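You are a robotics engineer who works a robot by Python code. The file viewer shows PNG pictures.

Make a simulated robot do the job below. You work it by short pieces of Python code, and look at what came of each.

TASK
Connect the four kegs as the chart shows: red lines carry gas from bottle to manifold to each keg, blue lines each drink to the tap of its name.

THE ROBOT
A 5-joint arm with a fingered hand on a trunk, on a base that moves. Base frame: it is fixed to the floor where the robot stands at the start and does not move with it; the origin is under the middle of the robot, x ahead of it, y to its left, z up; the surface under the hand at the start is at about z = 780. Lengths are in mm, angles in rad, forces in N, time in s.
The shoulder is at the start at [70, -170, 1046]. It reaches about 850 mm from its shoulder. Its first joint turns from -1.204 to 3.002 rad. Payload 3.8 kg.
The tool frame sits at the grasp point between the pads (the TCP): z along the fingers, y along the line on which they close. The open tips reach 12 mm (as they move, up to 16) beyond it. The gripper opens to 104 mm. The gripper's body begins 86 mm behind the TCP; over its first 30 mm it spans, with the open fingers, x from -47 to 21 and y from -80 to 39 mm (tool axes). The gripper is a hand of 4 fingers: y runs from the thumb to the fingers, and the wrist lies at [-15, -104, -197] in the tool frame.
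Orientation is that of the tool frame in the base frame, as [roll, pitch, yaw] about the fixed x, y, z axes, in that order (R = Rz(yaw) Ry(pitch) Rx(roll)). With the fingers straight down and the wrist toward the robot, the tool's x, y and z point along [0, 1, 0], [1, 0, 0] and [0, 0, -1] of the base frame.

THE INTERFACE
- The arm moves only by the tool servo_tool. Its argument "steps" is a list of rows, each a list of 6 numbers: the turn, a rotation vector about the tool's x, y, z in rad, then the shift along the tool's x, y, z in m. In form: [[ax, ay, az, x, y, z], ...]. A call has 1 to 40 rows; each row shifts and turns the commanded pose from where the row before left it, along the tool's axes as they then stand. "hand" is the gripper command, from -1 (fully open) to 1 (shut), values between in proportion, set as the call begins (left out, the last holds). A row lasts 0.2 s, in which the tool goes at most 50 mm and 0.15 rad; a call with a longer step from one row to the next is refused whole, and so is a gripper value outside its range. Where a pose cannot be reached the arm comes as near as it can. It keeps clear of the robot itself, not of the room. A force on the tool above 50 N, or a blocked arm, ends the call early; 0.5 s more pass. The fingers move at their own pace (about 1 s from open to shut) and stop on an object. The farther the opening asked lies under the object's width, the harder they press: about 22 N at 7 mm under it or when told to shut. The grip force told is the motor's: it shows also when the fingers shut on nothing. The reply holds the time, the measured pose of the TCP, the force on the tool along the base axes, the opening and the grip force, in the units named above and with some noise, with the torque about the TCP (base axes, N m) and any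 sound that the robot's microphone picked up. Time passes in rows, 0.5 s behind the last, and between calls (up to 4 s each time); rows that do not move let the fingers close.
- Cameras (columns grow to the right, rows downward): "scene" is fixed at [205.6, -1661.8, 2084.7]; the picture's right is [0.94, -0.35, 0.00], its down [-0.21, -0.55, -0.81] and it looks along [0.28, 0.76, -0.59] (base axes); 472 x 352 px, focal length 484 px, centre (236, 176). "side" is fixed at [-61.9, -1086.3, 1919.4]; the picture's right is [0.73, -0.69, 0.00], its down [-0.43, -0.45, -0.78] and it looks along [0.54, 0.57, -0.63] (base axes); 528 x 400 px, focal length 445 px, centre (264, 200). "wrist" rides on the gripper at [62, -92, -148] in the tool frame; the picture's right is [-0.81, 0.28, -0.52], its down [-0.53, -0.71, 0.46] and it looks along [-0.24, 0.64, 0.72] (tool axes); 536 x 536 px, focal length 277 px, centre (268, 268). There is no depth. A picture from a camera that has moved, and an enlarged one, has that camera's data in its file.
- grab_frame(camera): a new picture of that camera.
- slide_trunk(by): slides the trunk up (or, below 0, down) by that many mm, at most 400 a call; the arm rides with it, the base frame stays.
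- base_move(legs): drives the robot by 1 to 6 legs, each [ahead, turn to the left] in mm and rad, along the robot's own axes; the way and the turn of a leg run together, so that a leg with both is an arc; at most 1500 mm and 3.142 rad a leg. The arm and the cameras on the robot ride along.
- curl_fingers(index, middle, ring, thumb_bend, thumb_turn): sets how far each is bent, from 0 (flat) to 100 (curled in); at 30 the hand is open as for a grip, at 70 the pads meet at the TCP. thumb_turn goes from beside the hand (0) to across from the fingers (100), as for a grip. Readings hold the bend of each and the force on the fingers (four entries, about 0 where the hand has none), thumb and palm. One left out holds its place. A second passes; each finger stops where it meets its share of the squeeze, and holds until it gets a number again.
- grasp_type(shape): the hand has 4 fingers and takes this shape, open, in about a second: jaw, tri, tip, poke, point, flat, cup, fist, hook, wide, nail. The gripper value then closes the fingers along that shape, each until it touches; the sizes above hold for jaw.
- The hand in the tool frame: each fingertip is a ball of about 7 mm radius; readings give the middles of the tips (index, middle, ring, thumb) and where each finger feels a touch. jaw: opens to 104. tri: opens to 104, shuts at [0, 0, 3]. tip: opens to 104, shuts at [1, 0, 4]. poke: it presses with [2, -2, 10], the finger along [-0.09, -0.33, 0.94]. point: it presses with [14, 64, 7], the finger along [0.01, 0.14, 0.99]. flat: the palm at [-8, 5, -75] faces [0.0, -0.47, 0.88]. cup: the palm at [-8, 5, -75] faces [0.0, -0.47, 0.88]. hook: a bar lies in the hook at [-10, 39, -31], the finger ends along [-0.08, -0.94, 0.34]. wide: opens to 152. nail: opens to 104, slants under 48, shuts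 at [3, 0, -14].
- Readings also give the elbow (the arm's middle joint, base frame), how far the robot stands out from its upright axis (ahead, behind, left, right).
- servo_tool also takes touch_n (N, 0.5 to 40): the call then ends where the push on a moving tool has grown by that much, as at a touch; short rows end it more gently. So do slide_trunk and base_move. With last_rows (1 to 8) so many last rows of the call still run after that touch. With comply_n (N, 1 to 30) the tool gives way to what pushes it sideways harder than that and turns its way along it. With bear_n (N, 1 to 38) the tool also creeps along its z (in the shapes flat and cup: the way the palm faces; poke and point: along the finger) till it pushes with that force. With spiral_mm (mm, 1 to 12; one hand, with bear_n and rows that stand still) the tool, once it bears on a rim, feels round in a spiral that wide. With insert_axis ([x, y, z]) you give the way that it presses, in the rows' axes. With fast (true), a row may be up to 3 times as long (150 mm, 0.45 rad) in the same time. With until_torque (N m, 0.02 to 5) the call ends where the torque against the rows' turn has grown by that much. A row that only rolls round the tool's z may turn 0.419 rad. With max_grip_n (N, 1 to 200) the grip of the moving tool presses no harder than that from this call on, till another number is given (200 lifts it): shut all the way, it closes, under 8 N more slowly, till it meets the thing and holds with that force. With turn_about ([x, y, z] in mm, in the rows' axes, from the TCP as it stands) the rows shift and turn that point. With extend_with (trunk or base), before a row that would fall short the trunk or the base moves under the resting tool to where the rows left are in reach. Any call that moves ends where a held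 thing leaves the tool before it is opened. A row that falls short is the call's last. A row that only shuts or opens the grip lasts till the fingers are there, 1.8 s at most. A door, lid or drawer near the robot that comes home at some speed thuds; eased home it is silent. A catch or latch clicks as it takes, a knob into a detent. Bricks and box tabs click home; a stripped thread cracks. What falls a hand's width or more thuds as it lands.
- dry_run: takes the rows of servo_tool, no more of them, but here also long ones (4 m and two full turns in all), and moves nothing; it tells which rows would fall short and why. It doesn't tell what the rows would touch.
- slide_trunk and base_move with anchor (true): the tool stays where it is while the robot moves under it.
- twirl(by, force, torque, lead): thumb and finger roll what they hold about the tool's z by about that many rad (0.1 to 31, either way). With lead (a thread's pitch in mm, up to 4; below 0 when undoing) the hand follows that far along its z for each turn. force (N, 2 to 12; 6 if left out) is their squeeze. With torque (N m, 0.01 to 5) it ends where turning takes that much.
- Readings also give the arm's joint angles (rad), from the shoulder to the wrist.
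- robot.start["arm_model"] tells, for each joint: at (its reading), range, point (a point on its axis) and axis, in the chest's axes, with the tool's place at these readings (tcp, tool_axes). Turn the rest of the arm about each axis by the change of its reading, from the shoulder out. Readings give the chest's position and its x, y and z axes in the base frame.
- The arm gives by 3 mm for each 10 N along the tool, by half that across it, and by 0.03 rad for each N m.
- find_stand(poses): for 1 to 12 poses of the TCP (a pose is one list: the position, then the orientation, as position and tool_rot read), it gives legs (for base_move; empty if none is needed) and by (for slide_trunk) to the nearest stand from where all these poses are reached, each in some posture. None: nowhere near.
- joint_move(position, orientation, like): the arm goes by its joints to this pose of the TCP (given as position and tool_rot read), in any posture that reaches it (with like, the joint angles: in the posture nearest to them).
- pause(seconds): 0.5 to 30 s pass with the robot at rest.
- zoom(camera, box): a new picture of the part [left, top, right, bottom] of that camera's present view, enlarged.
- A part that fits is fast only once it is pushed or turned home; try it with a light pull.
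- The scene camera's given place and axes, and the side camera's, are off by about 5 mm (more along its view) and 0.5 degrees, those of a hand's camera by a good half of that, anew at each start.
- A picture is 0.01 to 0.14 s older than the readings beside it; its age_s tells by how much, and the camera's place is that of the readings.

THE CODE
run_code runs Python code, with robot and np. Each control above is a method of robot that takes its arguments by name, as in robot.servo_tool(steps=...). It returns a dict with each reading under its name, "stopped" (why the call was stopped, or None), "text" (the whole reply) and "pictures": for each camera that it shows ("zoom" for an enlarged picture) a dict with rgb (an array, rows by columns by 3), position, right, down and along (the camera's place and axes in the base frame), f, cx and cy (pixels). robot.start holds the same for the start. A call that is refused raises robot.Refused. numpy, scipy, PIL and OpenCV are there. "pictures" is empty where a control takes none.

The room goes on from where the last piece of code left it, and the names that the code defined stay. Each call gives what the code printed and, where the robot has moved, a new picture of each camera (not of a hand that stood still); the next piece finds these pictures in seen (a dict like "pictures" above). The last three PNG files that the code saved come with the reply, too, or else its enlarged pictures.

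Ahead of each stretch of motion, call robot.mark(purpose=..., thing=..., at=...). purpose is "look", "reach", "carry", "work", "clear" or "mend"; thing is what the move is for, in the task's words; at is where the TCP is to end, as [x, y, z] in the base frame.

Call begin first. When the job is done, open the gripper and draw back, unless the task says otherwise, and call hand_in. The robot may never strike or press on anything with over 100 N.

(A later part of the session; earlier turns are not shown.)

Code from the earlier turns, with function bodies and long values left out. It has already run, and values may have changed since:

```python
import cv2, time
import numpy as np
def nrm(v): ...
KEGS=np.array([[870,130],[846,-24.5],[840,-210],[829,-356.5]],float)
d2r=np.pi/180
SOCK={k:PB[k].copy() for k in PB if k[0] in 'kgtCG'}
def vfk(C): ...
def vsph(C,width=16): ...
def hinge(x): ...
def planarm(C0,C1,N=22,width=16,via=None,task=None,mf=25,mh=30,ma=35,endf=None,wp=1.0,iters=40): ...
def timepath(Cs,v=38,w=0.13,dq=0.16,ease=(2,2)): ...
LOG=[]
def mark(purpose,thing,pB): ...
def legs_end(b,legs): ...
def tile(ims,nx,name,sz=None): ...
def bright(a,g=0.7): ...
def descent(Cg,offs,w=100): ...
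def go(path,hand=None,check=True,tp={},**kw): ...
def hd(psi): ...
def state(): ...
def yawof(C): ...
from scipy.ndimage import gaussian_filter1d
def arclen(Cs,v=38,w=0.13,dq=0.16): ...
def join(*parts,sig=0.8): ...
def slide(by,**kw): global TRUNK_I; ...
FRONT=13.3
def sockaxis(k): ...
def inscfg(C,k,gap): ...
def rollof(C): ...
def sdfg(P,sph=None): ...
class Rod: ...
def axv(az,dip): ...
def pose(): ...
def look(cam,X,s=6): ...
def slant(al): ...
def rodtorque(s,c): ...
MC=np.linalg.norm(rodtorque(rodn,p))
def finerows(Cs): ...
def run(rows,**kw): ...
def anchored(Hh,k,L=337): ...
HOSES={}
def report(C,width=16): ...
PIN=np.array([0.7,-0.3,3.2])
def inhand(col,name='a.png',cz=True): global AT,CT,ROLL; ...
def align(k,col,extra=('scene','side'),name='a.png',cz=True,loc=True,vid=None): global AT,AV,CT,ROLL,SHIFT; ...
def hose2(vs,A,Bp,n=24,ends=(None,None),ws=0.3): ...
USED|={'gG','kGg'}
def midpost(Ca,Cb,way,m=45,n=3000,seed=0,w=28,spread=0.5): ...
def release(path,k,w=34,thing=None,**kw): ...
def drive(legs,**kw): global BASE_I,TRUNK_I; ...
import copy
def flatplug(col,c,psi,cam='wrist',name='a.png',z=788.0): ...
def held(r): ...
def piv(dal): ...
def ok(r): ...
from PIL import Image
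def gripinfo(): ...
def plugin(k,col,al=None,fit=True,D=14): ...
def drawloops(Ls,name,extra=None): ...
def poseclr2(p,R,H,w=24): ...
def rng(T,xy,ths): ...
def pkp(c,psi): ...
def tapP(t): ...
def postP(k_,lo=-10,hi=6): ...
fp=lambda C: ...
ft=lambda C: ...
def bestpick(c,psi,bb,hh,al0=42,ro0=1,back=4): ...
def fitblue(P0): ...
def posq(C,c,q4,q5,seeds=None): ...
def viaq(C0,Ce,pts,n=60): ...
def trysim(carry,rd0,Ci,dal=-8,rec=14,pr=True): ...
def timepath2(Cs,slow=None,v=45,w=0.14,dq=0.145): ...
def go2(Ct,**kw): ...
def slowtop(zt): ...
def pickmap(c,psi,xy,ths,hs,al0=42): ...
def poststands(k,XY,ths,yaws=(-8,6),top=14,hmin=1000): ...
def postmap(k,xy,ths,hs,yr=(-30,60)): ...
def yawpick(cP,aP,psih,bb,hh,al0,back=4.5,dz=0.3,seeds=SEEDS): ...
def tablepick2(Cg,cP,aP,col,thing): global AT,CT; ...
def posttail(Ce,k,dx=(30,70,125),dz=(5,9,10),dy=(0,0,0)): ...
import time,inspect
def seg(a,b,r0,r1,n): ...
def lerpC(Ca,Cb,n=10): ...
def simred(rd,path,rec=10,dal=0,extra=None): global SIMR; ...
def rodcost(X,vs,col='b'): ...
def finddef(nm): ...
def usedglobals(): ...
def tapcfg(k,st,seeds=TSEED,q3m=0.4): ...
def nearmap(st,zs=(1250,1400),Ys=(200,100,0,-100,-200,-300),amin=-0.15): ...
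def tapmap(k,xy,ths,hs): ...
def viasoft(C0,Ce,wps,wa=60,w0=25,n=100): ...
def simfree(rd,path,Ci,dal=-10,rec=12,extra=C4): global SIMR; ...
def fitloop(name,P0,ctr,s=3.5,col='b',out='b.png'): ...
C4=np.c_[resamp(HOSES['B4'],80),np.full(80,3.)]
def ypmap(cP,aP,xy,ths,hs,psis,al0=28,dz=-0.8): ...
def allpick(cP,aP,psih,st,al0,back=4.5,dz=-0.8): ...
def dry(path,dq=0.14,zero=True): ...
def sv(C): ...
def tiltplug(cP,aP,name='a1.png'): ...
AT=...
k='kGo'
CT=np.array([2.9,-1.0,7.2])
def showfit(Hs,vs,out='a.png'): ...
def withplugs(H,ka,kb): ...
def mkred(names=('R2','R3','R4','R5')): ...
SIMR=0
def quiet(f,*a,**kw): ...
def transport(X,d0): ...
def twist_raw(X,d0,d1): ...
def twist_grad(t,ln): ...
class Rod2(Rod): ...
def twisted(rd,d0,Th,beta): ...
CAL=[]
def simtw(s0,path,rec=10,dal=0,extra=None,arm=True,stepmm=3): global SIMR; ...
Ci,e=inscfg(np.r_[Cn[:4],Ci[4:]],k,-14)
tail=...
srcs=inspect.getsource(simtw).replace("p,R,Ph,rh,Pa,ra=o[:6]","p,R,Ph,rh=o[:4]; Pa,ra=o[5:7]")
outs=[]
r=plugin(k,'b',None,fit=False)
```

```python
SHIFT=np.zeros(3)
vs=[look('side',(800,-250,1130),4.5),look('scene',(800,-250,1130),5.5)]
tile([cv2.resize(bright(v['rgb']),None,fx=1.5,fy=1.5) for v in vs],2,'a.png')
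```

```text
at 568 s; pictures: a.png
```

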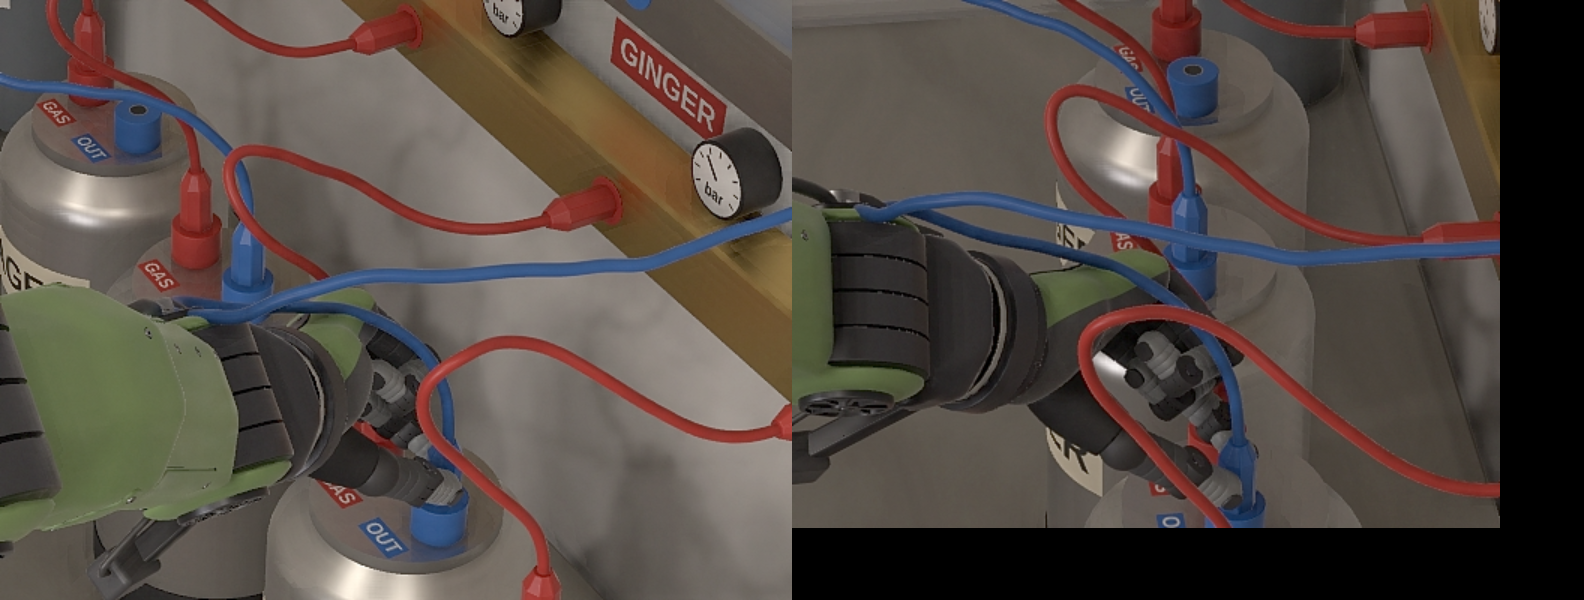

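```python
from scipy.linalg import cho_factor,cho_solve
def rod_terms(s,X,twist):
    N=len(X); ks=2e-3; ii=np.arange(N-1); A=s.K.copy(); g=(s.K@X.ravel()).reshape(N,3); g[:,2]+=s.m
    d=np.diff(X,axis=0); ln=np.linalg.norm(d,axis=1); t=d/ln[:,None]; J=np.zeros((N-1,N,3)); J[ii,ii]=-t; J[ii,ii+1]=t; J=J.reshape(N-1,-1)
    A+=ks*J.T@J; g+=(ks*J.T@(ln-s.l)).reshape(N,3)
    if twist:
        s.upd(X); Gt=twist_grad(t,ln); Lh=s.l[1:-3].sum(); g+=s.beta/Lh*s.Th*Gt; A+=s.beta/Lh*np.outer(Gt.ravel(),Gt.ravel())
    return A,g
def passive(H,ka,kb,L):
    """a finished line, H from socket ka to socket kb (hose only); its seen shape is made a rest state"""
    s=anchored(H,kb,L); a=sockaxis(ka); c=SOCK[ka]-FRONT*a; s.rest(c,a,None,n=0)
    s.X[0]=c-1.5*a; s.X[1]=c-21.5*a; c2,a2=s.anchor; s.X[-4]=c2-21.5*a2; s.X[-3]=c2; s.X[-2]=c2+13.5*a2; s.X[-1]=c2+25.5*a2
    s.X[2:-4]=gaussian_filter1d(s.X,0.8,axis=0,mode='nearest')[2:-4]; s.l=np.linalg.norm(np.diff(s.X,axis=0),axis=1)
    s.Xr=s.X.copy(); s.g0=-rod_terms(s,s.X,False)[1]; return s
def segpairs(XA,XB,rr):
    mA=(XA[1:]+XA[:-1])/2; mB=(XB[1:]+XB[:-1])/2; D_=np.linalg.norm(mA[:,None]-mB[None],axis=2); i,j=np.nonzero(D_<rr+22)
    if not len(i): return []
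    p1_,d1,p2_,d2=XA[i],XA[i+1]-XA[i],XB[j],XB[j+1]-XB[j]; r_=p1_-p2_; a=(d1*d1).sum(1); e=(d2*d2).sum(1); f=(d2*r_).sum(1); c=(d1*r_).sum(1); b=(d1*d2).sum(1)
    u=np.clip((b*f-c*e)/np.maximum(a*e-b*b,1e-6),0,1); v=np.clip((b*u+f)/e,0,1); u=np.clip((b*v-c)/a,0,1)
    dv=p1_+u[:,None]*d1-p2_-v[:,None]*d2; ds=np.linalg.norm(dv,axis=1)
    return [(i[n],j[n],u[n],v[n],dv[n]/max(ds[n],1e-6),rr-ds[n]) for n in np.nonzero(ds<rr+0.3)[0]]
def mstep(act,pas,c,a,sph,it=6,mu=0.3,rr=10):
    rods=[act]+pas; off=np.r_[0,np.cumsum([len(s.X) for s in rods])]; X0=np.vstack([s.X for s in rods]); X=X0.copy(); NT=len(X); kc=2e-4; fx=np.zeros(NT,bool)
    if c is not None: X[0]=c-1.5*a; X[1]=c-21.5*a
    fx[:2]=True
    if act.anchor is not None: fx[off[1]-4:off[1]]=True
    for n in range(1,len(rods)): fx[off[n]:off[n]+2]=True; fx[off[n+1]-4:off[n+1]]=True
    free=np.nonzero(~np.repeat(fx,3))[0]; rad=np.concatenate([s.r for s in rods]); fn_=np.concatenate([s.fn for s in rods])
    for _ in range(it):
        A=np.zeros((3*NT,3*NT)); g=np.zeros((NT,3))
        for n,s in enumerate(rods):
            sl=slice(off[n],off[n+1]); A_,g_=rod_terms(s,X[sl],n==0 and isinstance(s,Rod2)); A[3*off[n]:3*off[n+1],3*off[n]:3*off[n+1]]=A_; g[sl]=g_+(s.g0+3e-9*(X[sl]-s.Xr) if n else 0)
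        g+=2e-8*(X-X0); A[np.diag_indices(3*NT)]+=3.2e-7
        dd,nn=sdfg(X,sph); pen=rad-dd; pen[:3]=-9; pen[fx]=-9; fn=kc*hinge(pen); fn_=0.5*fn_+0.5*fn
        for i in np.nonzero((pen>-0.3)|(fn_>1e-7))[0]:
            Pn=np.outer(nn[i],nn[i]); Pt=np.eye(3)-Pn; v=Pt@(X[i]-X0[i]); kf=act.mu*fn_[i]/(np.linalg.norm(v)+0.05)
            A[3*i:3*i+3,3*i:3*i+3]+=kc*Pn*(pen[i]>-0.3)+kf*Pt; g[i]+=-fn[i]*nn[i]+kf*v
        for n in range(len(rods)):
            for m_ in range(n+1,len(rods)):
                for i,j,u,v,nv,pn in segpairs(X[off[n]:off[n+1]],X[off[m_]:off[m_+1]],rr):
                    id_=np.array([off[n]+i,off[n]+i+1,off[m_]+j,off[m_]+j+1]); w_=np.array([1-u,u,v-1,-v]); Pn=np.outer(nv,nv); Pt=np.eye(3)-Pn; f_=kc*max(pn,0)
                    sv_=Pt@(w_@(X[id_]-X0[id_])); kf=mu*min(f_,3e-4)/(np.linalg.norm(sv_)+0.1); ix=(3*id_[:,None]+np.arange(3)).ravel()
                    A[np.ix_(ix,ix)]+=np.kron(np.outer(w_,w_),kc*Pn+kf*Pt); g[id_]+=w_[:,None]*(-f_*nv+kf*sv_)
        dx=-cho_solve(cho_factor(A[np.ix_(free,free)],check_finite=False),g.ravel()[free],check_finite=False); mx=np.abs(dx).max()
        X.reshape(-1)[free]+=dx*min(1,3/max(mx,1e-9))
    for n,s in enumerate(rods): s.X=X[off[n]:off[n+1]].copy(); s.fn=fn_[off[n]:off[n+1]].copy()
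def msim(act,pas,path,rec=10,dal=0,settle=0,k_=None,stepmm=4):
    global SIMR
    act=copy.deepcopy(act); pas=copy.deepcopy(pas); ct,at=piv(dal); SIMR=64.5
    L=arclen(path,v=stepmm,w=0.03,dq=1); n=int(L[-1])+2; t=np.linspace(0,L[-1],n); Cs=np.array([np.interp(t,L,path[:,j]) for j in range(9)]).T
    o=vsph(Cs,12); p,R,Ph,rh=o[:4]; Pa,ra=o[5:7]; out=[]; tq=[]; idx=np.linspace(0,n-1,rec).round().astype(int); ten=[]
    try:
        for i in range(n):
            if isinstance(act,Rod2): act.d0=R[i][:,1]
            mstep(act,pas,p[i]+R[i]@ct,R[i]@at,np.vstack([np.c_[Ph[i],rh],np.c_[Pa[i],ra]])); tq.append(R[i].T@rodtorque(act,p[i]+R[i]@PIN)/MC)
            ten.append(np.linalg.norm(np.diff(act.X[1:-3],axis=0),axis=1).sum()-act.l[1:-3].sum())
            if i in idx: out.append((act.X.copy(),np.c_[Ph[i],rh],[s.X.copy() for s in pas]))
        for i in range(settle): mstep(act,pas,SOCK[k_]-FRONT*sockaxis(k_),sockaxis(k_),None)
    finally: SIMR=0
    tq=np.array(tq); print('tq y',tq[idx,1].round(2),'|tq|',np.linalg.norm(tq[idx],axis=1).round(2),'max %.2f'%np.linalg.norm(tq,axis=1).max(),'stretch %.1f'%max(ten))
    if settle: out.append((act.X.copy(),out[-1][1],[s.X.copy() for s in pas]))
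    return act,pas,out
def drawm(fr,name,yr=(-520,420)):
    sc=0.95; Wd=int((yr[1]-yr[0])*sc); im=np.full((1000,Wd+520,3),255,np.uint8)
    top=lambda P:np.c_[(yr[1]-P[:,1])*sc,(1000-P[:,0])*sc*0.8].astype(np.int32); frt=lambda P:np.c_[(yr[1]-P[:,1])*sc,380+(1420-P[:,2])*sc].astype(np.int32); sid=lambda P:np.c_[Wd+(P[:,0]-500)*sc,380+(1420-P[:,2])*sc].astype(np.int32)
    for kx,ky in KEGS:
        cv2.ellipse(im,tuple(top(np.array([[kx,ky,0]]))[0].tolist()),(int(65*sc),int(52*sc)),0,0,360,(150,150,150),1); a,b=frt(np.array([[0,ky+65,965],[0,ky-65,780]])); cv2.rectangle(im,tuple(a.tolist()),tuple(b.tolist()),(170,170,170),1)
    for f in (top,frt,sid):
        for H in HOSES.values(): cv2.polylines(im,[f(H)],False,(255,170,170),1)
        for H in fr[-1][2]: cv2.polylines(im,[f(H)],False,(220,0,0) if len(H)<30 else (0,170,200),2)
        for n,x in enumerate(fr): cv2.polylines(im,[f(x[0])],False,(0,0,220) if n==len(fr)-1 else (170,170,235),2 if n==len(fr)-1 else 1)
        for s in fr[-1][1][::2]: cv2.circle(im,tuple(f(s[None,:3])[0].tolist()),int(s[3]*sc),(0,150,0),1)
    Image.fromarray(im).save(name)
def endinfo(s):
    c,a=s.end(); return 'free end %s heading %.0f dip %.0f'%(c.round(),np.degrees(np.arctan2(a[1],a[0])),-np.degrees(np.arcsin(a[2])))
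CTk,ATk=CT.copy(),AT.copy(); Cn=state(); xy=Cn[:2]
CT,AT=PIN+4*slant(31),slant(31); tapmap('tT',xy,(46,52,58,64,70),(1250,1320,1390,1450))
CT,AT=CTk,ATk; pickmap((518,141),84,xy,(40,46,52,58,64),(1180,1250,1320,1390,1450),al0=41)
```

```text
1250                    1320                    1390                    1450
  46   0.48 r44>50 q3 0.4 c38  0.42 r40>44 q3 0.6 c40  0.41 r37>41 q3 0.6 c42  0.45 r36>40 q3 0.5 c42
  52                        .  0.36 r35>41 q3 0.7 c42  0.36 r32>37 q3 0.7 c44  0.38 r30>35 q3 0.6 c45
  58                        .                       .  0.33 r26>32 q3 0.7 c47  0.35 r24>30 q3 0.7 c49
  64                        .                       .  0.31 r19>26 q3 0.8 c51  0.32 r17>24 q3 0.7 c52
  70                        .                       .                       .   0.31 r9>18 q3 0.7 c56
           1180      1250      1320      1390      1450
  40          .         .         .         .         .
  46          .         .         .         .         .
  52          .         .         .         .         .
  58          .         .         .         .         .
  64          .         .         .         .         .
at 568 s; pictures: none, as the robot has not moved
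```

```python
cB1=np.array([518,141,788.]); aB1=hd(84*d2r); cB2=np.array([601,383,788.]); aB2=hd(85*d2r)
for xy_ in (xy,(60,-80),(60,0)):
    print('B1',xy_); ypmap(cB1,aB1,xy_,(34,40,46,52,58,64),(1180,1250,1320,1390,1450),(84,93),al0=40,dz=0.8)
for xy_ in (xy,(60,-80)):
    print('B2',xy_); ypmap(cB2,aB2,xy_,(58,64,70,76,82),(1050,1120,1180,1250,1320),(85,94),al0=40,dz=0.8)
```

```text
B1 [  81.77291777 -164.27875792]
                 1180            1250            1320            1390            1450
  34                .               .               .               .               .
  40                .               .               .               .               .
  46                .               .               .               .               .
  52     p93 47/4 c29    p93 48/4 c28               .               .               .
  58     p93 43/6 c35               .               .               .               .
  64     p93 39/6 c41               .               .               .               .
B1 (60, -80)
                 1180            1250            1320            1390            1450
  34                .               .               .               .               .
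  40                .               .               .               .               .
  46    p93 36/-1 c48   p93 38/-1 c46   p93 39/-0 c44   p93 39/-0 c43   p93 39/-0 c43
  52    p93 39/-1 c43    p93 41/1 c41    p93 42/2 c38    p93 43/2 c37    p93 43/2 c36
  58     p93 39/1 c43    p93 38/4 c43    p93 40/6 c40               .               .
  64     p93 35/3 c48               .               .               .               .
B1 (60, 0)
                 1180            1250            1320            1390            1450
  34    p84 37/-1 c46   p84 38/-1 c45               .   p84 38/-0 c45   p84 38/-0 c45
  40    p84 40/-0 c42    p84 41/1 c39    p84 42/1 c38    p84 43/1 c37    p84 43/1 c37
  46     p84 39/2 c42    p84 40/5 c40   p93 37/-2 c48   p93 36/-2 c48   p93 36/-2 c49
  52     p93 38/1 c45    p93 38/2 c44    p93 40/3 c41    p93 41/2 c39    p93 41/1 c40
  58     p93 30/3 c54               .               .               .               .
  64                .               .               .               .               .
B2 [  81.77291777 -164.27875792]
                 1050            1120            1180            1250            1320
  58                .               .               .               .               .
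  64                .               .               .               .               .
  70    p94 44/4 c-38    p94 44/6 c16               .               .               .
  76   p94 40/-0 c-36    p94 41/2 c17    p94 41/5 c38               .               .
  82    p85 40/3 c-27   p94 40/-2 c24    p94 40/2 c42    p94 39/5 c42               .
B2 (60, -80)
                 1050            1120            1180            1250            1320
  58    p94 44/1 c-45     p94 45/2 c6    p94 46/3 c32    p94 47/4 c30               .
  64   p94 38/-1 c-51     p94 41/0 c0    p94 42/2 c38    p94 44/4 c35               .
  70    p85 41/3 c-50    p94 38/-2 c3    p94 40/0 c42    p94 41/3 c39    p94 42/6 c37
  76   p85 40/-3 c-38    p85 39/2 c17   p94 41/-2 c41    p94 39/2 c42    p94 39/5 c42
  82                .   p85 42/-2 c39    p85 38/2 c44    p94 39/1 c43    p94 37/4 c45
at 568 s; pictures: none, as the robot has not moved
```

```python
Hb4=HOSES.pop('B4')
for xy_ in ((70,-70),(70,0),(80,60)):
    print('=====',xy_); CT,AT=PIN+4*slant(31),slant(31); tapmap('tT',xy_,(40,46,52,58,64),(1320,1390,1450))
    CT,AT=PIN+4*slant(39),slant(39); print('kTo'); postmap('kTo',xy_,[18,22,26,30,34,38],[1000,1080,1160,1240,1320],yr=(-10,60))
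    print('kLo'); postmap('kLo',xy_,[34,37,40,43,46,50,55],[1000,1080,1160,1240,1320],yr=(-25,25))
HOSES['B4']=Hb4; CT,AT=CTk,ATk
```

```text
===== (70, -70)
                         1320                    1390                    1450
  40   0.47 r36>42 q3 0.5 c41  0.45 r34>39 q3 0.5 c43  0.49 r32>37 q3 0.5 c44
  46   0.40 r32>38 q3 0.6 c43  0.38 r28>34 q3 0.7 c46  0.40 r27>32 q3 0.6 c47
  52                        .  0.35 r22>29 q3 0.7 c49  0.36 r20>27 q3 0.7 c51
  58                        .  0.32 r15>23 q3 0.8 c53  0.34 r13>20 q3 0.7 c54
  64                        .   0.31 r6>16 q3 0.8 c57   0.32 r5>13 q3 0.7 c58
kTo
               1000          1080          1160          1240          1320
  18              .             .             .             .             .
  22       -6>-5 c3      -5>-6 c4             .             .             .
  26        2>4 c10       5>5 c13      3>-0 c11             .             .
  30       8>10 c16     11>12 c18      11>9 c16      5>-1 c12             .
  34      11>14 c18     16>16 c20     16>15 c19      12>8 c16       1>-7 c9
  38              .     18>19 c21     19>18 c21     16>13 c18       8>2 c13
kLo
               1000          1080          1160          1240          1320
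  34              .             .  -22>-22 c-10  -21>-21 c-10   -21>-21 c-9
  37              .             .  -23>-23 c-10  -23>-23 c-10  -22>-21 c-10
  40              .             .  -25>-25 c-11  -24>-24 c-10  -23>-23 c-10
  43              .             .             .             .  -25>-24 c-10
  46              .             .             .             .  -26>-25 c-12
  50     12>11 c-40      8>4 c-32    -2>-7 c-10             .             .
  55              .    26>24 c-36     18>8 c-41    -7>-14 c-0             .
===== (70, 0)
                         1320                    1390                    1450
  40   0.43 r30>37 q3 0.6 c44  0.40 r27>33 q3 0.7 c47  0.42 r25>31 q3 0.6 c48
  46                        .  0.36 r21>27 q3 0.8 c50  0.37 r19>25 q3 0.7 c51
  52                        .  0.33 r14>21 q3 0.8 c54  0.34 r12>19 q3 0.8 c55
  58                        .   0.31 r5>14 q3 0.9 c58   0.32 r3>12 q3 0.8 c59
  64                        .   0.30 r-6>5 q3 0.9 c62   0.30 r-7>3 q3 0.8 c63
kTo
               1000          1080          1160          1240          1320
  18              .             .             .             .             .
  22    -11>-10 c-0             .             .             .             .
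  26       -6>-4 c4      -2>-2 c6      -4>-6 c5             .             .
  30        -2>0 c6       2>3 c10       2>0 c10      -3>-8 c6             .
  34              .       4>5 c12       5>4 c13      2>-1 c10             .
  38              .             .       6>6 c14       4>2 c12      -3>-8 c6
kLo
               1000          1080          1160          1240          1320
  34              .             .             .             .             .
  37              .             .             .             .             .
  40              .             .             .             .             .
  43       5>3 c-26     0>-3 c-16    -9>-13 c-1             .             .
  46     13>13 c-41     10>6 c-36    -2>-9 c-11   -16>-20 c-6             .
  50              .    25>23 c-37    19>10 c-39   -10>-18 c-2             .
  55              .             .             .    27>16 c-35             .
===== (80, 60)
                         1320                    1390                    1450
  40                        .  0.35 r20>26 q3 0.8 c51  0.36 r18>24 q3 0.8 c52
  46                        .  0.32 r13>20 q3 0.9 c55  0.33 r11>18 q3 0.9 c56
  52                        .   0.30 r4>12 q3 0.9 c59   0.30 r2>10 q3 0.9 c60
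  58                        .   0.29 r-8>3 q3 1.0 c63   0.29 r-8>1 q3 0.9 c63
  64                        .                       . 0.27 r-20>-9 q3 0.9 c65
kTo
               1000          1080          1160          1240          1320
  18              .             .             .             .             .
  22              .             .             .             .             .
  26              .      -9>-9 c1             .             .             .
  30     -12>-9 c-1      -7>-6 c3      -6>-7 c4             .             .
  34              .             .      -4>-5 c5      -6>-9 c3             .
  38              .             .             .      -6>-8 c4             .
kLo
               1000          1080          1160          1240          1320
  34              .             .             .             .             .
  37     -1>-2 c-13     -5>-9 c-3             .             .             .
  40       8>7 c-34      5>0 c-25    -8>-14 c-0             .             .
  43     17>18 c-43    17>15 c-43     8>-5 c-31   -17>-23 c-7             .
  46              .             .    23>18 c-37    -5>-20 c-3             .
  50              .             .             .    27>19 c-34             .
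  55              .             .             .             .    27>16 c-36
at 568 s; pictures: none, as the robot has not moved
```

```python
bN=np.r_[70,-50,45.5*d2r]; HN=1395; Cn=state()
ypmap(cB1,aB1,bN[:2],(42,44,46,48),(1370,1395,1420),(84,88,92),al0=40,dz=0.8)
_,Cg,al,ro=yawpick(cB1,aB1,89,bN,HN,40,dz=0.8); print(Cg[4:].round(2),al,ro,report(Cg,28))
Ch=descent(Cg,[np.array([0,-6,14]),np.array([0,-14,34])])[-1]
dv=bN[:2]-Cn[:2]; th1=np.arctan2(dv[1],dv[0]); legs=[[0,th1-Cn[2]],[np.linalg.norm(dv),0],[0,bN[2]-th1]]; print(legs,legs_end(Cn[:3],legs)[-1])
p,R=pose(); dback=nrm(np.r_[-R[:2,2],0]); print(dback); dd_=nrm(dback+[-0.6,0,0])
bo=descent(Cn,[dback*12,dback*28,dd_*58+[0,0,-2],dd_*90+[0,0,-10],dd_*125+[0,0,-28]],w=60); print(report(bo,30)); print(vsph(bo,30)[2][:,:,2].max(1).round())
Gs=outs[1][0].X[1:-3].copy(); Gs[:,2]-=45*np.sin(np.linspace(0,np.pi,len(Gs)))**2; HOSES['B3']=Gs
way=[np.r_[Cn[:3],h_] for h_ in (Cn[3],1230,1310)]+[np.r_[b_,HN] for b_ in legs_end(Cn[:3],legs)[::3]]
qm=midpost(bo[-1],Ch,way,m=50,w=30); Ca=np.r_[Cn[:4],qm]; Cb=np.r_[bN,HN,qm]; print(vfk(np.array([Ca,Cb]))[0].round())
print(report(np.array([np.r_[w_,qm] for w_ in way]),30))
p1=join(Cn,bo,planarm(bo[-1],Ca,width=30,mo=40)[0][1:]); print(report(p1[14:],30),dry(p1),min(sv(C) for C in p1)); print(vfk(p1)[0][::6].round().tolist())
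p2=planarm(Cb,Ch,width=30)[0]; print(report(p2,30),len(timepath(p2,dq=0.14)),min(sv(C) for C in p2))
```

```text
1370            1395            1420
  42     p88 42/1 c38    p88 42/1 c38    p88 42/1 c38
  44    p92 38/-1 c45   p92 38/-1 c45   p92 38/-1 c45
  46    p92 40/-0 c43   p92 40/-0 c42   p92 40/-0 c42
  48     p92 41/1 c40    p92 41/1 c40    p92 41/1 c40
[-0.24  0.12  1.42 -0.25  1.17] 43.58986871237252 1.5154820496923194 fing 0@0 hand 36@0 arm 105@0 body 388@0 self 114@0 cam 90@0 hose 286@0 jlim 0.52
[[0, np.float64(1.1397316251376761)], [np.float64(114.8835763023938), 0], [0, np.float64(-0.8793286743242631)]] [ 70.         -50.           0.79412481]
[-0.95379553  0.30045646  0.        ]
fing 30@1 hand 82@0 arm 168@0 body 302@0 self 237@0 cam 90@0 hose 5@0 jlim 0.21
[1126. 1122. 1109. 1098. 1085.]
mid cost 3.31 [-0.6   1.57  2.36 -0.69  1.08]
[[ 613. -209.  858.]
 [ 595.   44. 1097.]]
fing 53@11 hand 71@11 arm 178@0 body 302@0 self 229@13 cam 90@4 hose 80@3 jlim 0.15
fing 43@0 hand 125@0 arm 178@19 body 302@0 self 229@19 cam 90@19 hose 61@0 jlim 0.15 ok 11 0.19503791460903527
[[840.0, -238.0, 1012.0], [794.0, -229.0, 1008.0], [747.0, -220.0, 995.0], [703.0, -214.0, 962.0], [668.0, -212.0, 919.0], [632.0, -210.0, 877.0]]
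fing 34@21 hand 70@21 arm 139@21 body 388@0 self 118@21 cam 90@21 hose 76@3 jlim 0.15 16 0.2308648999689312
at 568 s; pictures: scene, wrist, side
```

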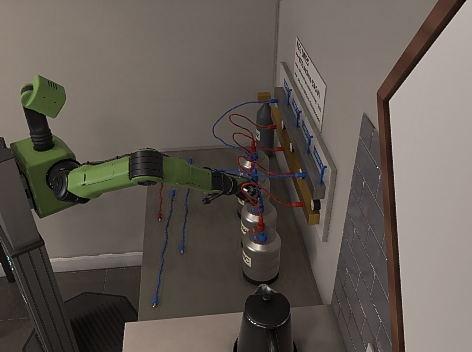

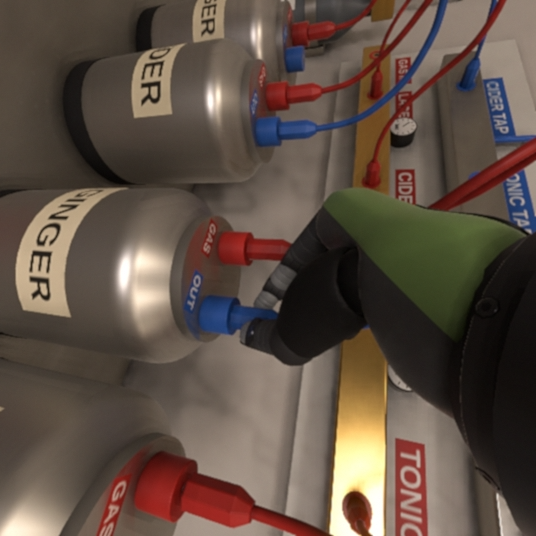

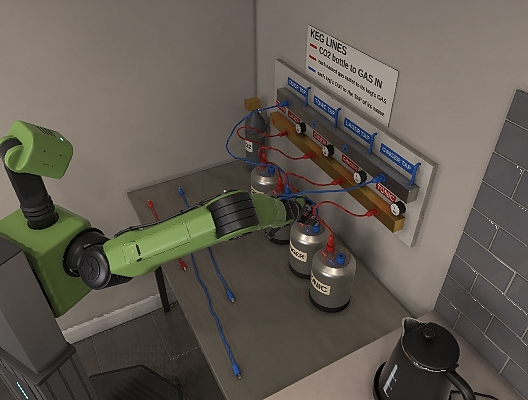

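```python
r=release(p1,'kGo',w=29,dq=0.13)
Hf=fitloop('B3',Gs,(800,-280,1130),s=4.2,out='a.png')
```

```text
t 572.0 stop None | p [ 612.1 -208.9  857.3] F [ 0.1 -0.1  0.2] T [0.0, -0.01, 0.01] w 29.8 gf 0.2 | base [  80.8 -163.6] 30.58 h 1154.4 q [-0.602  1.569  2.363 -0.695  1.079] | model err [-1.   0.2  0.5] [0.    0.002 0.002]
    {"joints allow a turn about the tool's z of": [0.0, 0.0]}
   rows 12 dq [-1.454 -0.001  0.002 -0.    -0.005  0.003]
[[842.0, -239.0, 1026.0], [817.0, -215.0, 1055.0], [804.0, -142.0, 1045.0], [836.0, -207.0, 1039.0], [805.0, -259.0, 1090.0], [779.0, -320.0, 1134.0], [756.0, -381.0, 1172.0], [825.0, -377.0, 1198.0], [901.0, -357.0, 1204.0]] 654
at 572 s; pictures: scene, wrist, side, a.png
```

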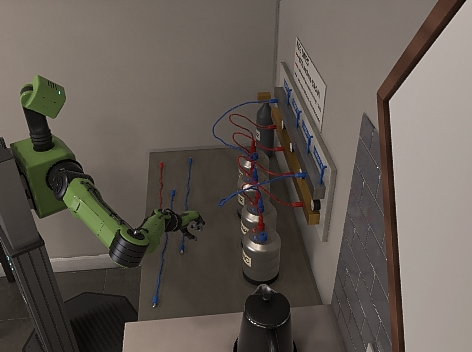

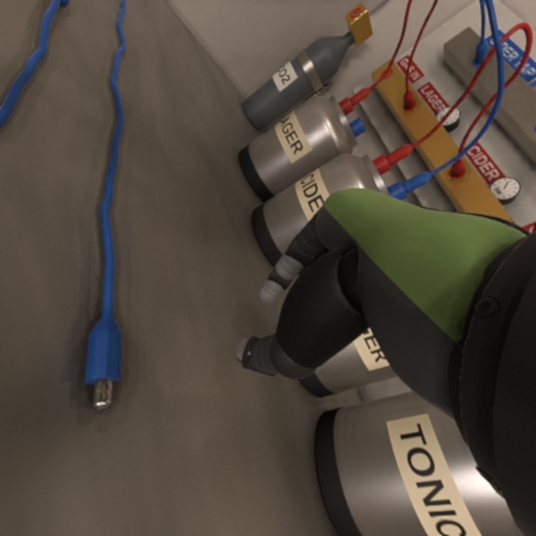

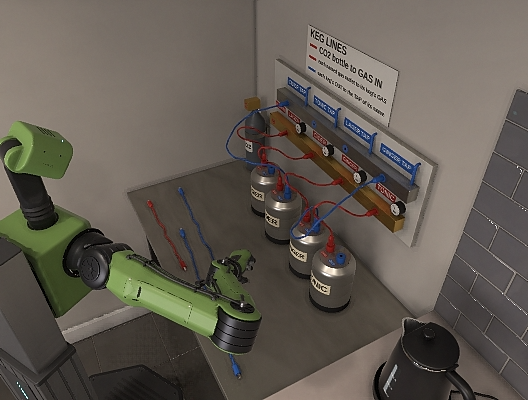

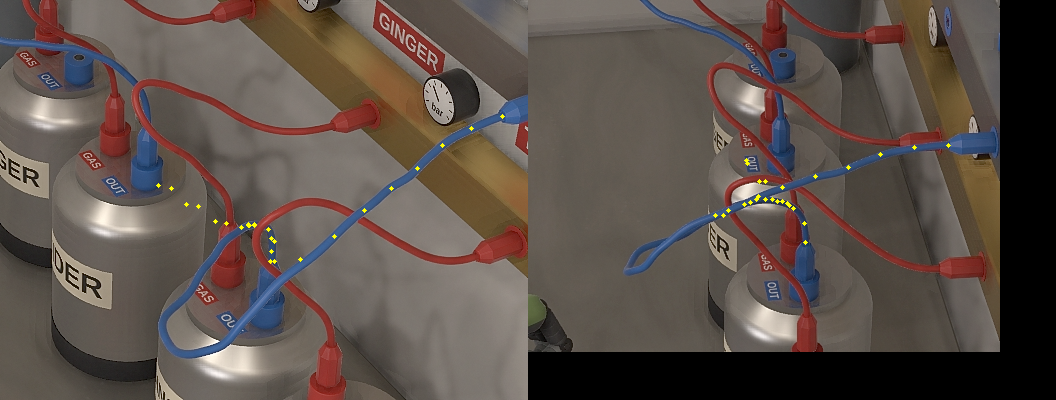

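```python
vs=[look(cm,np.array([800,-280,1130.]),4.2) for cm in ('side','scene')]
A=np.array([(275,262),(272,238),(252,224),(225,238),(195,275),(165,315),(165,340),(190,354),(225,338),(265,290),(330,238),(420,168),(470,128),(503,116)],float)
Bp=np.array([(805,243),(800,215),(770,198),(730,208),(690,228),(650,258),(630,272),(627,262),(650,245),(715,215),(783,187),(880,154),(915,147),(950,145)],float)-[528,0]
P0=hose2(vs,A,Bp,n=26,ends=(SOCK['kGo']+[0,0,35],SOCK['tG']-[35,0,0])); print(P0[::3].round().tolist())
Hf=fitloop('B3',P0,(800,-280,1130),s=4.2,out='a.png')
print(report(np.array([np.r_[w_,qm] for w_ in way]),30))
```

```text
[[842.0, -239.0, 1027.0], [808.0, -253.0, 1079.0], [750.0, -281.0, 1087.0], [704.0, -324.0, 1090.0], [688.0, -376.0, 1128.0], [716.0, -397.0, 1170.0], [779.0, -387.0, 1191.0], [842.0, -376.0, 1205.0], [906.0, -357.0, 1204.0]]
[[842.0, -239.0, 1027.0], [811.0, -251.0, 1083.0], [750.0, -284.0, 1090.0], [698.0, -325.0, 1083.0], [684.0, -380.0, 1124.0], [711.0, -406.0, 1173.0], [775.0, -389.0, 1190.0], [840.0, -371.0, 1197.0], [905.0, -355.0, 1202.0]] 577
fing 53@11 hand 71@11 arm 178@0 body 302@0 self 229@13 cam 90@4 hose 81@15 jlim 0.15
at 572 s; pictures: a.png
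```

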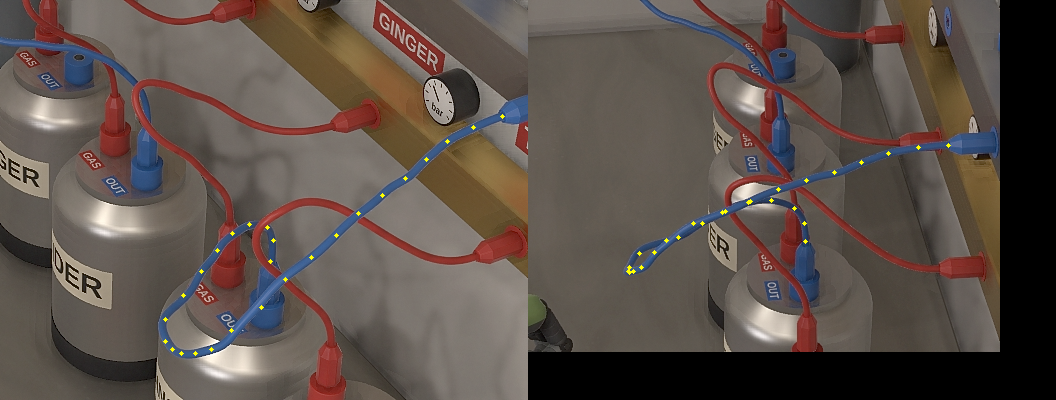

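```python
def rawred(n): return HOSES[n][1:-1]
def mkpas(names):
    out=[]
    for n in names:
        ka,kb={'R2':('gC','kCg'),'R3':('gG','kGg'),'R4':('gT','kTg'),'R5':('gL','kLg'),'B4':('kCo','tC'),'B3':('kGo','tG'),'B1':('kTo','tT'),'B2':('kLo','tL')}[n]
        out.append(passive(rawred(n) if n[0]=='R' else HOSES[n],ka,kb,337 if n[0]=='R' else 557))
    return out
bN[2]=43.5*d2r; k='tT'
_,Cg,al,ro=yawpick(cB1,aB1,88,bN,HN,41,dz=0.8); print(Cg[4:].round(2),al,ro)
CT,AT=PIN+4.5*slant(41),slant(41); CT0,AT0=CT.copy(),AT.copy()
CT,AT=piv(-8); o=tapcfg(k,np.r_[bN,HN]); Ci,e=inscfg(o[1],k,-14); Ce,e2=inscfg(Ci,k,25); print(Ci[4:].round(2),Ce[4:].round(2),rollof(Ci),rollof(Ce),report(np.array([Ci,Ce]),12)); CT,AT=CT0,AT0
B1=np.array([cB1-22*aB1,[510,40,783.5],[490,-90,783.5],[487,-160,783.5],[476,-240,783.5],[464,-340,783.5],[457,-427,788]]); rd0=Rod(B1,557); rd0.rest(cB1,aB1)
pas=mkpas(['B4','R2','R5','R3'])
wA=[((520,170,930),axv(85,-25)),((528,195,1130),axv(80,-45)),((545,210,1320),axv(60,-58)),((600,200,1455),axv(40,-62)),((690,150,1440),axv(25,-50)),((790,70,1345),axv(15,-28)),((868,5,1245),axv(4,-8))]
carry=viasoft(Cg,Ce,wA); print(report(carry[5:],12),min(sv(C) for C in carry))
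t0=time.time(); act,ps_,fr=msim(rd0,pas,np.vstack([carry,Ci]),rec=14,dal=-8,settle=80,k_=k); print(time.time()-t0,endinfo(act),act.X[::4].round().tolist()); drawm(fr[5:],'a.png')
```

```text
[-0.23  0.09  1.41 -0.24  1.13] 43.85658865793952 1.0149227212104472
[ 1.13  0.62  0.81 -1.6   2.15] [ 0.97  0.62  1.11 -1.79  2.18] 32.47638778639999 28.381631747302613 fing 11@0 hand 56@0 arm 155@0 body 390@0 self 214@1 cam 90@1 hose 63@1 jlim 0.22
fing 50@94 hand 81@0 arm 131@0 body 390@0 self 100@35 cam 90@64 hose 58@87 jlim 0.10 0.285417469541267
tq y [-0.28  0.06  0.09  0.09  0.08  0.05  0.01  0.03  0.08  0.18  0.14  0.17  0.18  0.23] |tq| [0.29 0.06 0.09 0.1  0.09 0.05 0.02 0.05 0.16 0.29 0.2  0.28 0.31 0.41] max 0.41 stretch 3.8
34.1820502281189 free end [683. 103. 791.] heading 119 dip 13 [[949.0, -16.0, 1203.0], [882.0, -23.0, 1187.0], [840.0, -42.0, 1138.0], [815.0, -58.0, 1078.0], [798.0, -63.0, 1012.0], [783.0, -55.0, 947.0], [764.0, -32.0, 887.0], [739.0, 6.0, 837.0], [709.0, 57.0, 805.0], [676.0, 115.0, 788.0]]
at 572 s; pictures: a.png
```

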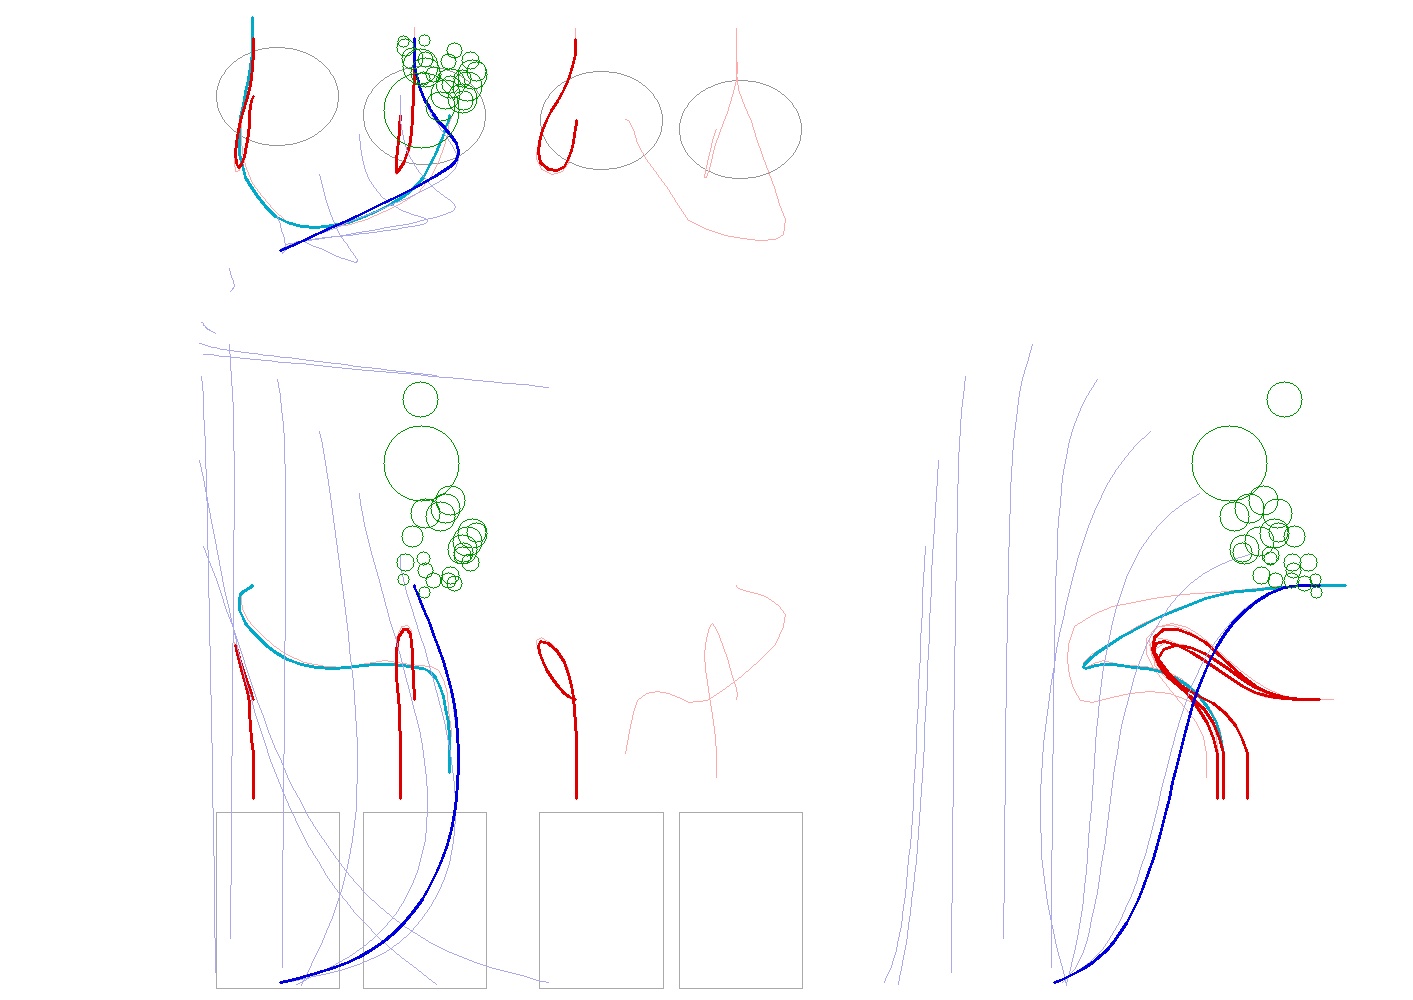

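```python
Cn=state(); dv=bN[:2]-Cn[:2]; th1=np.arctan2(dv[1],dv[0]); legs=[[0,th1-Cn[2]],[np.linalg.norm(dv),0],[0,bN[2]-th1]]
mark('reach','the third blue line\'s plug, for the TONIC tap',vfk(Cg)[0][0])
r=slide(HN-state()[3])
if ok(r): r=drive(legs)
if ok(r):
    Cn=state(); print(Cn.round(2),Cn[2]/d2r)
    for ps_ in (85,88,91):
        b_=yawpick(cB1,aB1,ps_,Cn,Cn[3],41,dz=0.8); print(ps_,b_ and (round(b_[2]),round(b_[3],1),report(b_[1],28)))
    CT,AT=piv(-8); o=tapcfg(k,Cn[:4]); print(o[0],o[1][4:].round(2)); CT,AT=CT0,AT0
```

```text
t 575.3 stop None | p [ 614.4 -208.9 1096.5] F [0.3 0.3 0.3] T [0.0, -0.01, 0.02] w 29.8 gf 0.0 | base [  81.4 -164.1] 30.58 h 1394.6 q [-0.602  1.576  2.363 -0.695  1.084] | model err [ 0.3  0.4 -1.3] [0.001 0.001 0.003]
t 581.5 stop None | p [ 605.9   12.7 1097.8] F [ 0.4 -0.6  0.4] T [0.01, 0.01, 0.0] w 29.8 gf 0.1 | base [ 73.8 -49. ] 42.0 h 1395.3 q [-0.602  1.567  2.36  -0.691  1.077] | model err [0.8 0.9 0.7] [-0.001  0.     0.003]
[  74.46  -48.25    0.73 1395.81   -0.6     1.57    2.36   -0.69    1.08] 41.999630294688586
85 (47, np.float64(2.4), 'fing -0@0 hand 30@0 arm 98@0 body 390@0 self 106@0 cam 90@0 hose 292@0 jlim 0.46')
88 (43, np.float64(0.5), 'fing 1@0 hand 38@0 arm 107@0 body 390@0 self 106@0 cam 90@0 hose 286@0 jlim 0.46')
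91 (38, np.float64(-0.7), 'fing 0@0 hand 44@0 arm 116@0 body 390@0 self 106@0 cam 90@0 hose 282@0 jlim 0.46')
0.3582034306690247 [ 1.16  0.59  0.75 -1.56  2.14]
at 581 s; pictures: scene, wrist, side
```

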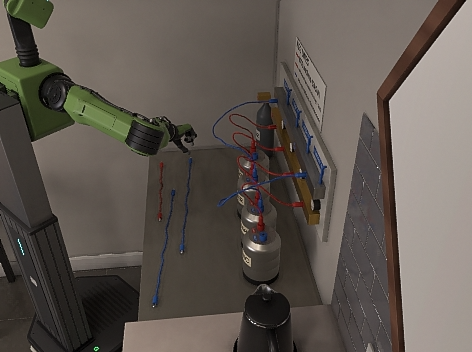

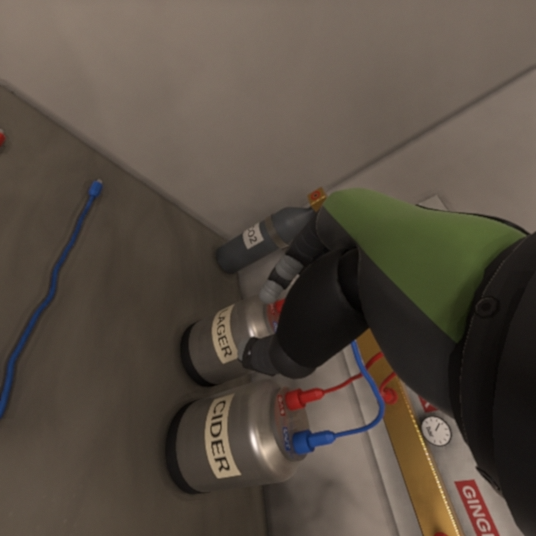

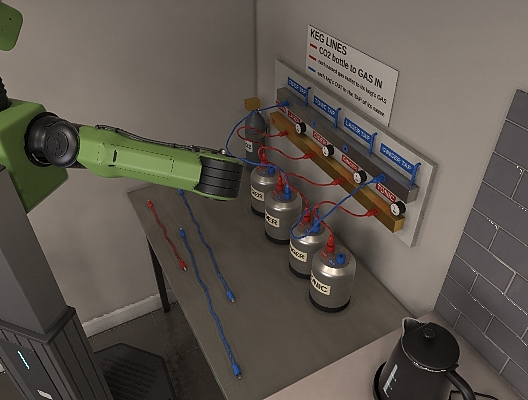

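```python
_,Cg,al,ro=yawpick(cB1,aB1,88,Cn,Cn[3],41,dz=0.8); Ch=descent(Cg,[np.array([0,-6,14]),np.array([0,-14,34])])[-1]
p2=planarm(Cn,Ch,width=30)[0]; print(report(p2,30),min(sv(C) for C in p2))
r=go(p2,tp=dict(dq=0.14))
if r is not None: c_,a_=flatplug('b',cB1,84,'wrist',name='a.png')
```

```text
fing 35@21 hand 72@21 arm 140@21 body 390@0 self 108@21 cam 90@12 hose 76@2 jlim 0.15 0.23020447393943297
t 584.9 stop None | p [516.3 120.  827. ] F [ 0.5 -0.7  0.7] T [-0.01, 0.01, 0.02] w 29.8 gf 0.1 | base [ 73.9 -48.6] 42.0 h 1395.3 q [-0.295  0.091  1.6   -0.365  1.108] | model err [ 0.3 -0.   1.7] [0.001 0.    0.002]
    {"joints allow a turn about the tool's z of": [0.0, 0.0]}
   rows 15 miss [-1.4  0.2  2.3] [0.3  0.   0.09] dq [-0.508 -0.003 -0.002  0.005  0.001  0.001]
flat plug [516.5 141.  788. ] heading 83.1 raw [516.7 141.1 787.7] [ 0.13  0.99 -0.02]
at 585 s; pictures: scene, wrist, side, a.png
```

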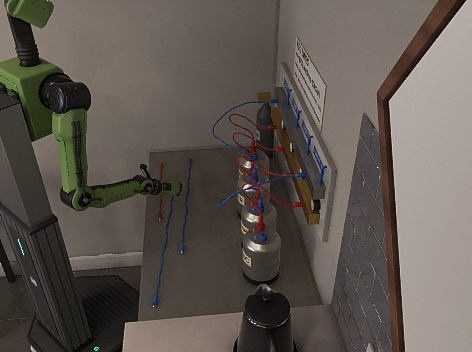

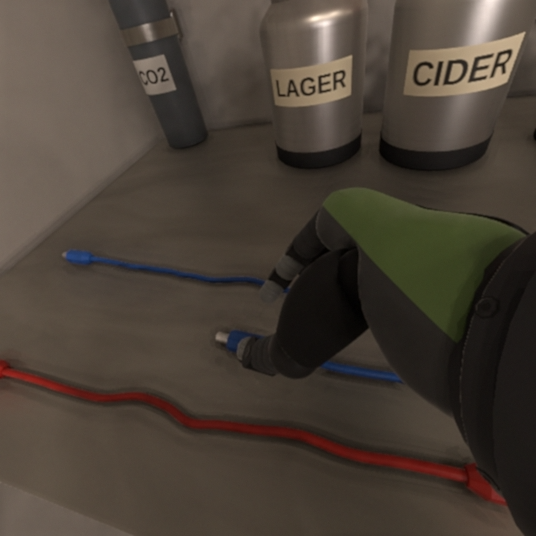

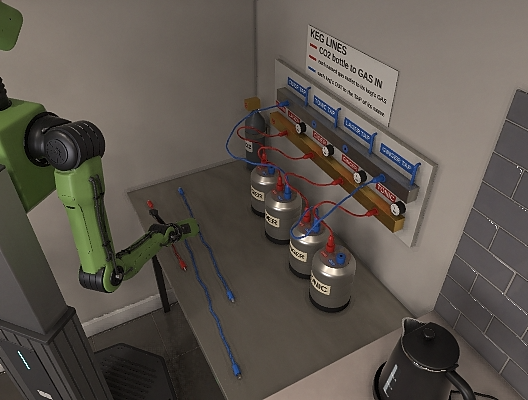

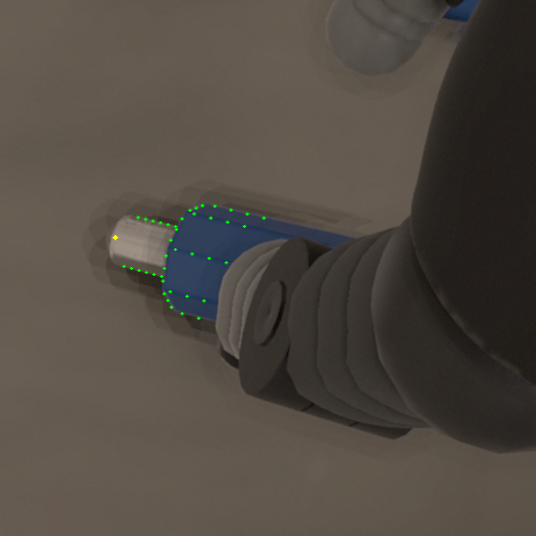

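```python
cP,aP=c_.copy(),a_.copy(); Cn=state()
_,Cg,al,ro=yawpick(cP,aP,88,Cn,Cn[3],41,back=4.0,dz=1.1,seeds=[Cg[4:]]); print(Cg[4:].round(2),al,ro,report(Cg,28))
r=tablepick2(Cg,cP,aP,'b','the third blue line\'s plug, for the TONIC tap')
```

```text
[-0.22  0.06  1.41 -0.25  1.07] 42.94648263784828 0.5795820190421269 fing 1@0 hand 38@0 arm 107@0 body 390@0 self 105@0 cam 90@0 hose 287@0 jlim 0.46
fing 1@7 hand 38@7 arm 107@7 body 390@0 self 105@7 cam 90@0 hose 258@0 jlim 0.46
t 586.2 stop None | p [516.  135.5 791.7] F [-0.7  1.1  1.2] T [0.01, -0.01, 0.04] w 29.9 gf 0.1 | base [ 73.5 -48.8] 42.0 h 1395.3 q [-0.229  0.056  1.419 -0.248  1.073] | model err [1.9 1.6 0.5] [-0.001  0.001 -0.   ]
    {'touch': [[-4.5, 22.2, 10.2], None, None, [-4.8, -24.8, 11.0]], "joints allow a turn about the tool's z of": [0.0, 0.0]}
   rows 5 miss [-0.3  1.2  0.7] [ 0.14 -0.06  0.03] dq [-0.946 -0.005 -0.002  0.006  0.003 -0.001]
rel [-1.4 -3.4  2. ] psi 88 al 43 ro 0
t 586.9 stop None | p [516.4 135.2 791.7] F [0.5 0.  2.1] T [0.0, -0.04, -0.05] w 15.7 gf 0.0 | base [ 73.7 -48.7] 42.0 h 1395.3 q [-0.229  0.058  1.419 -0.25   1.073] | model err [1.7 2.1 0.9] [ 0.002 -0.     0.   ]
    {'mean force': [0.49, -0.53, 2.0], 'touch': [[-4.2, 15.2, 11.3], None, None, None], "joints allow a turn about the tool's z of": [0.0, 0.0]}
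in hand [2.6 0.  7.5] slant 44.8 yaw 4.3 roll 2 score 0.95 pinch mid -1.5
[ 3.3 -1.2  5.6] pinch beyond axis 0.2 back 3.5
[2.3, 0.1, 0.0, 0.1, 0.1, 0.1] [1.6, 13.7, 5.9] [1.0, -16.6, 3.0]
at 587 s; pictures: scene, wrist, side, a.png
```

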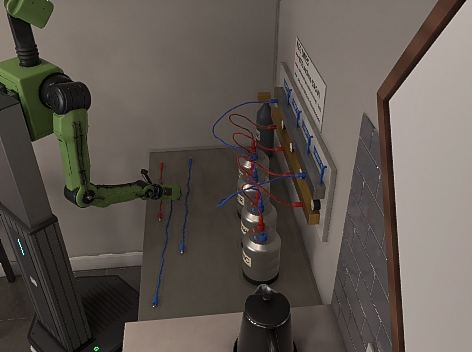

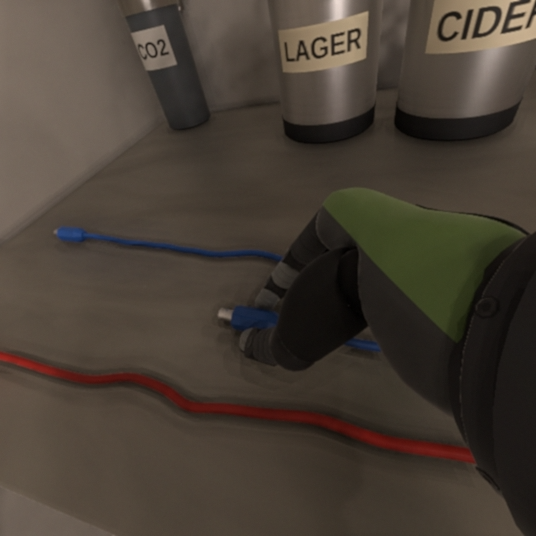

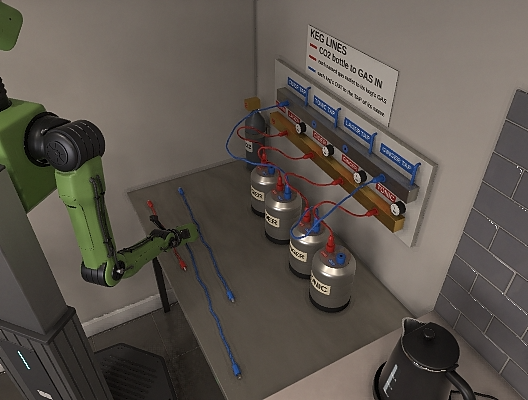

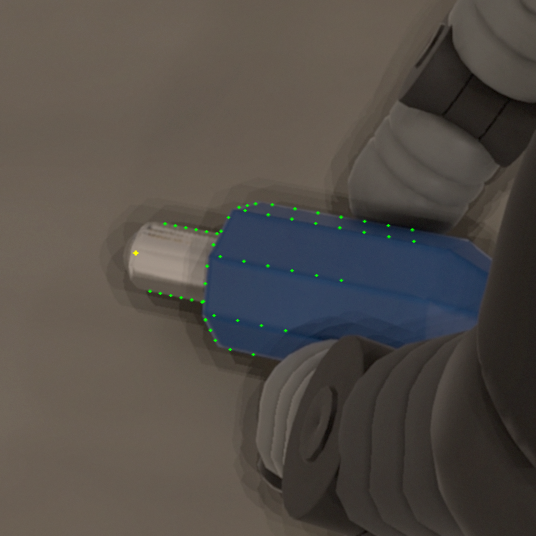

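```python
Cn=state(); Cu=descent(Cn,[np.array([0.6,-0.5,1.1])])
r=run(finerows(np.vstack([Cn,Cu]))+[[0.]*6],hand=1.0); GRIP_I=len(LOG)-1
inhand('b'); gripinfo(); print(r['finger forces'],r['fingertips'][0],r['fingertips'][3])
```

```text
t 587.9 stop None | p [516.3 133.7 791.8] F [-0.9  0.2  0.2] T [0.03, 0.0, -0.01] w 11.8 gf 10.1 | base [ 73.8 -48.6] 42.0 h 1395.3 q [-0.23   0.058  1.422 -0.253  1.075] | model err [1.5 0.5 0.6] [-0.001  0.     0.001]
    {'touch': [[0.7, 5.9, 3.7], None, None, [0.5, -9.8, 1.4]], "joints allow a turn about the tool's z of": [0.0, 0.0]}
in hand [ 2.5 -0.1  9.6] slant 45.0 yaw 0.3 roll 2 score 0.95 pinch mid -2.4
[ 3.7 -2.1  6.3] pinch beyond axis -0.0 back 4.3
[9.2, 0.1, 0.0, 0.0, 9.4, 0.0] [2.1, 9.9, 4.1] [-0.1, -15.4, 1.7]
at 588 s; pictures: scene, wrist, side, a.png
```

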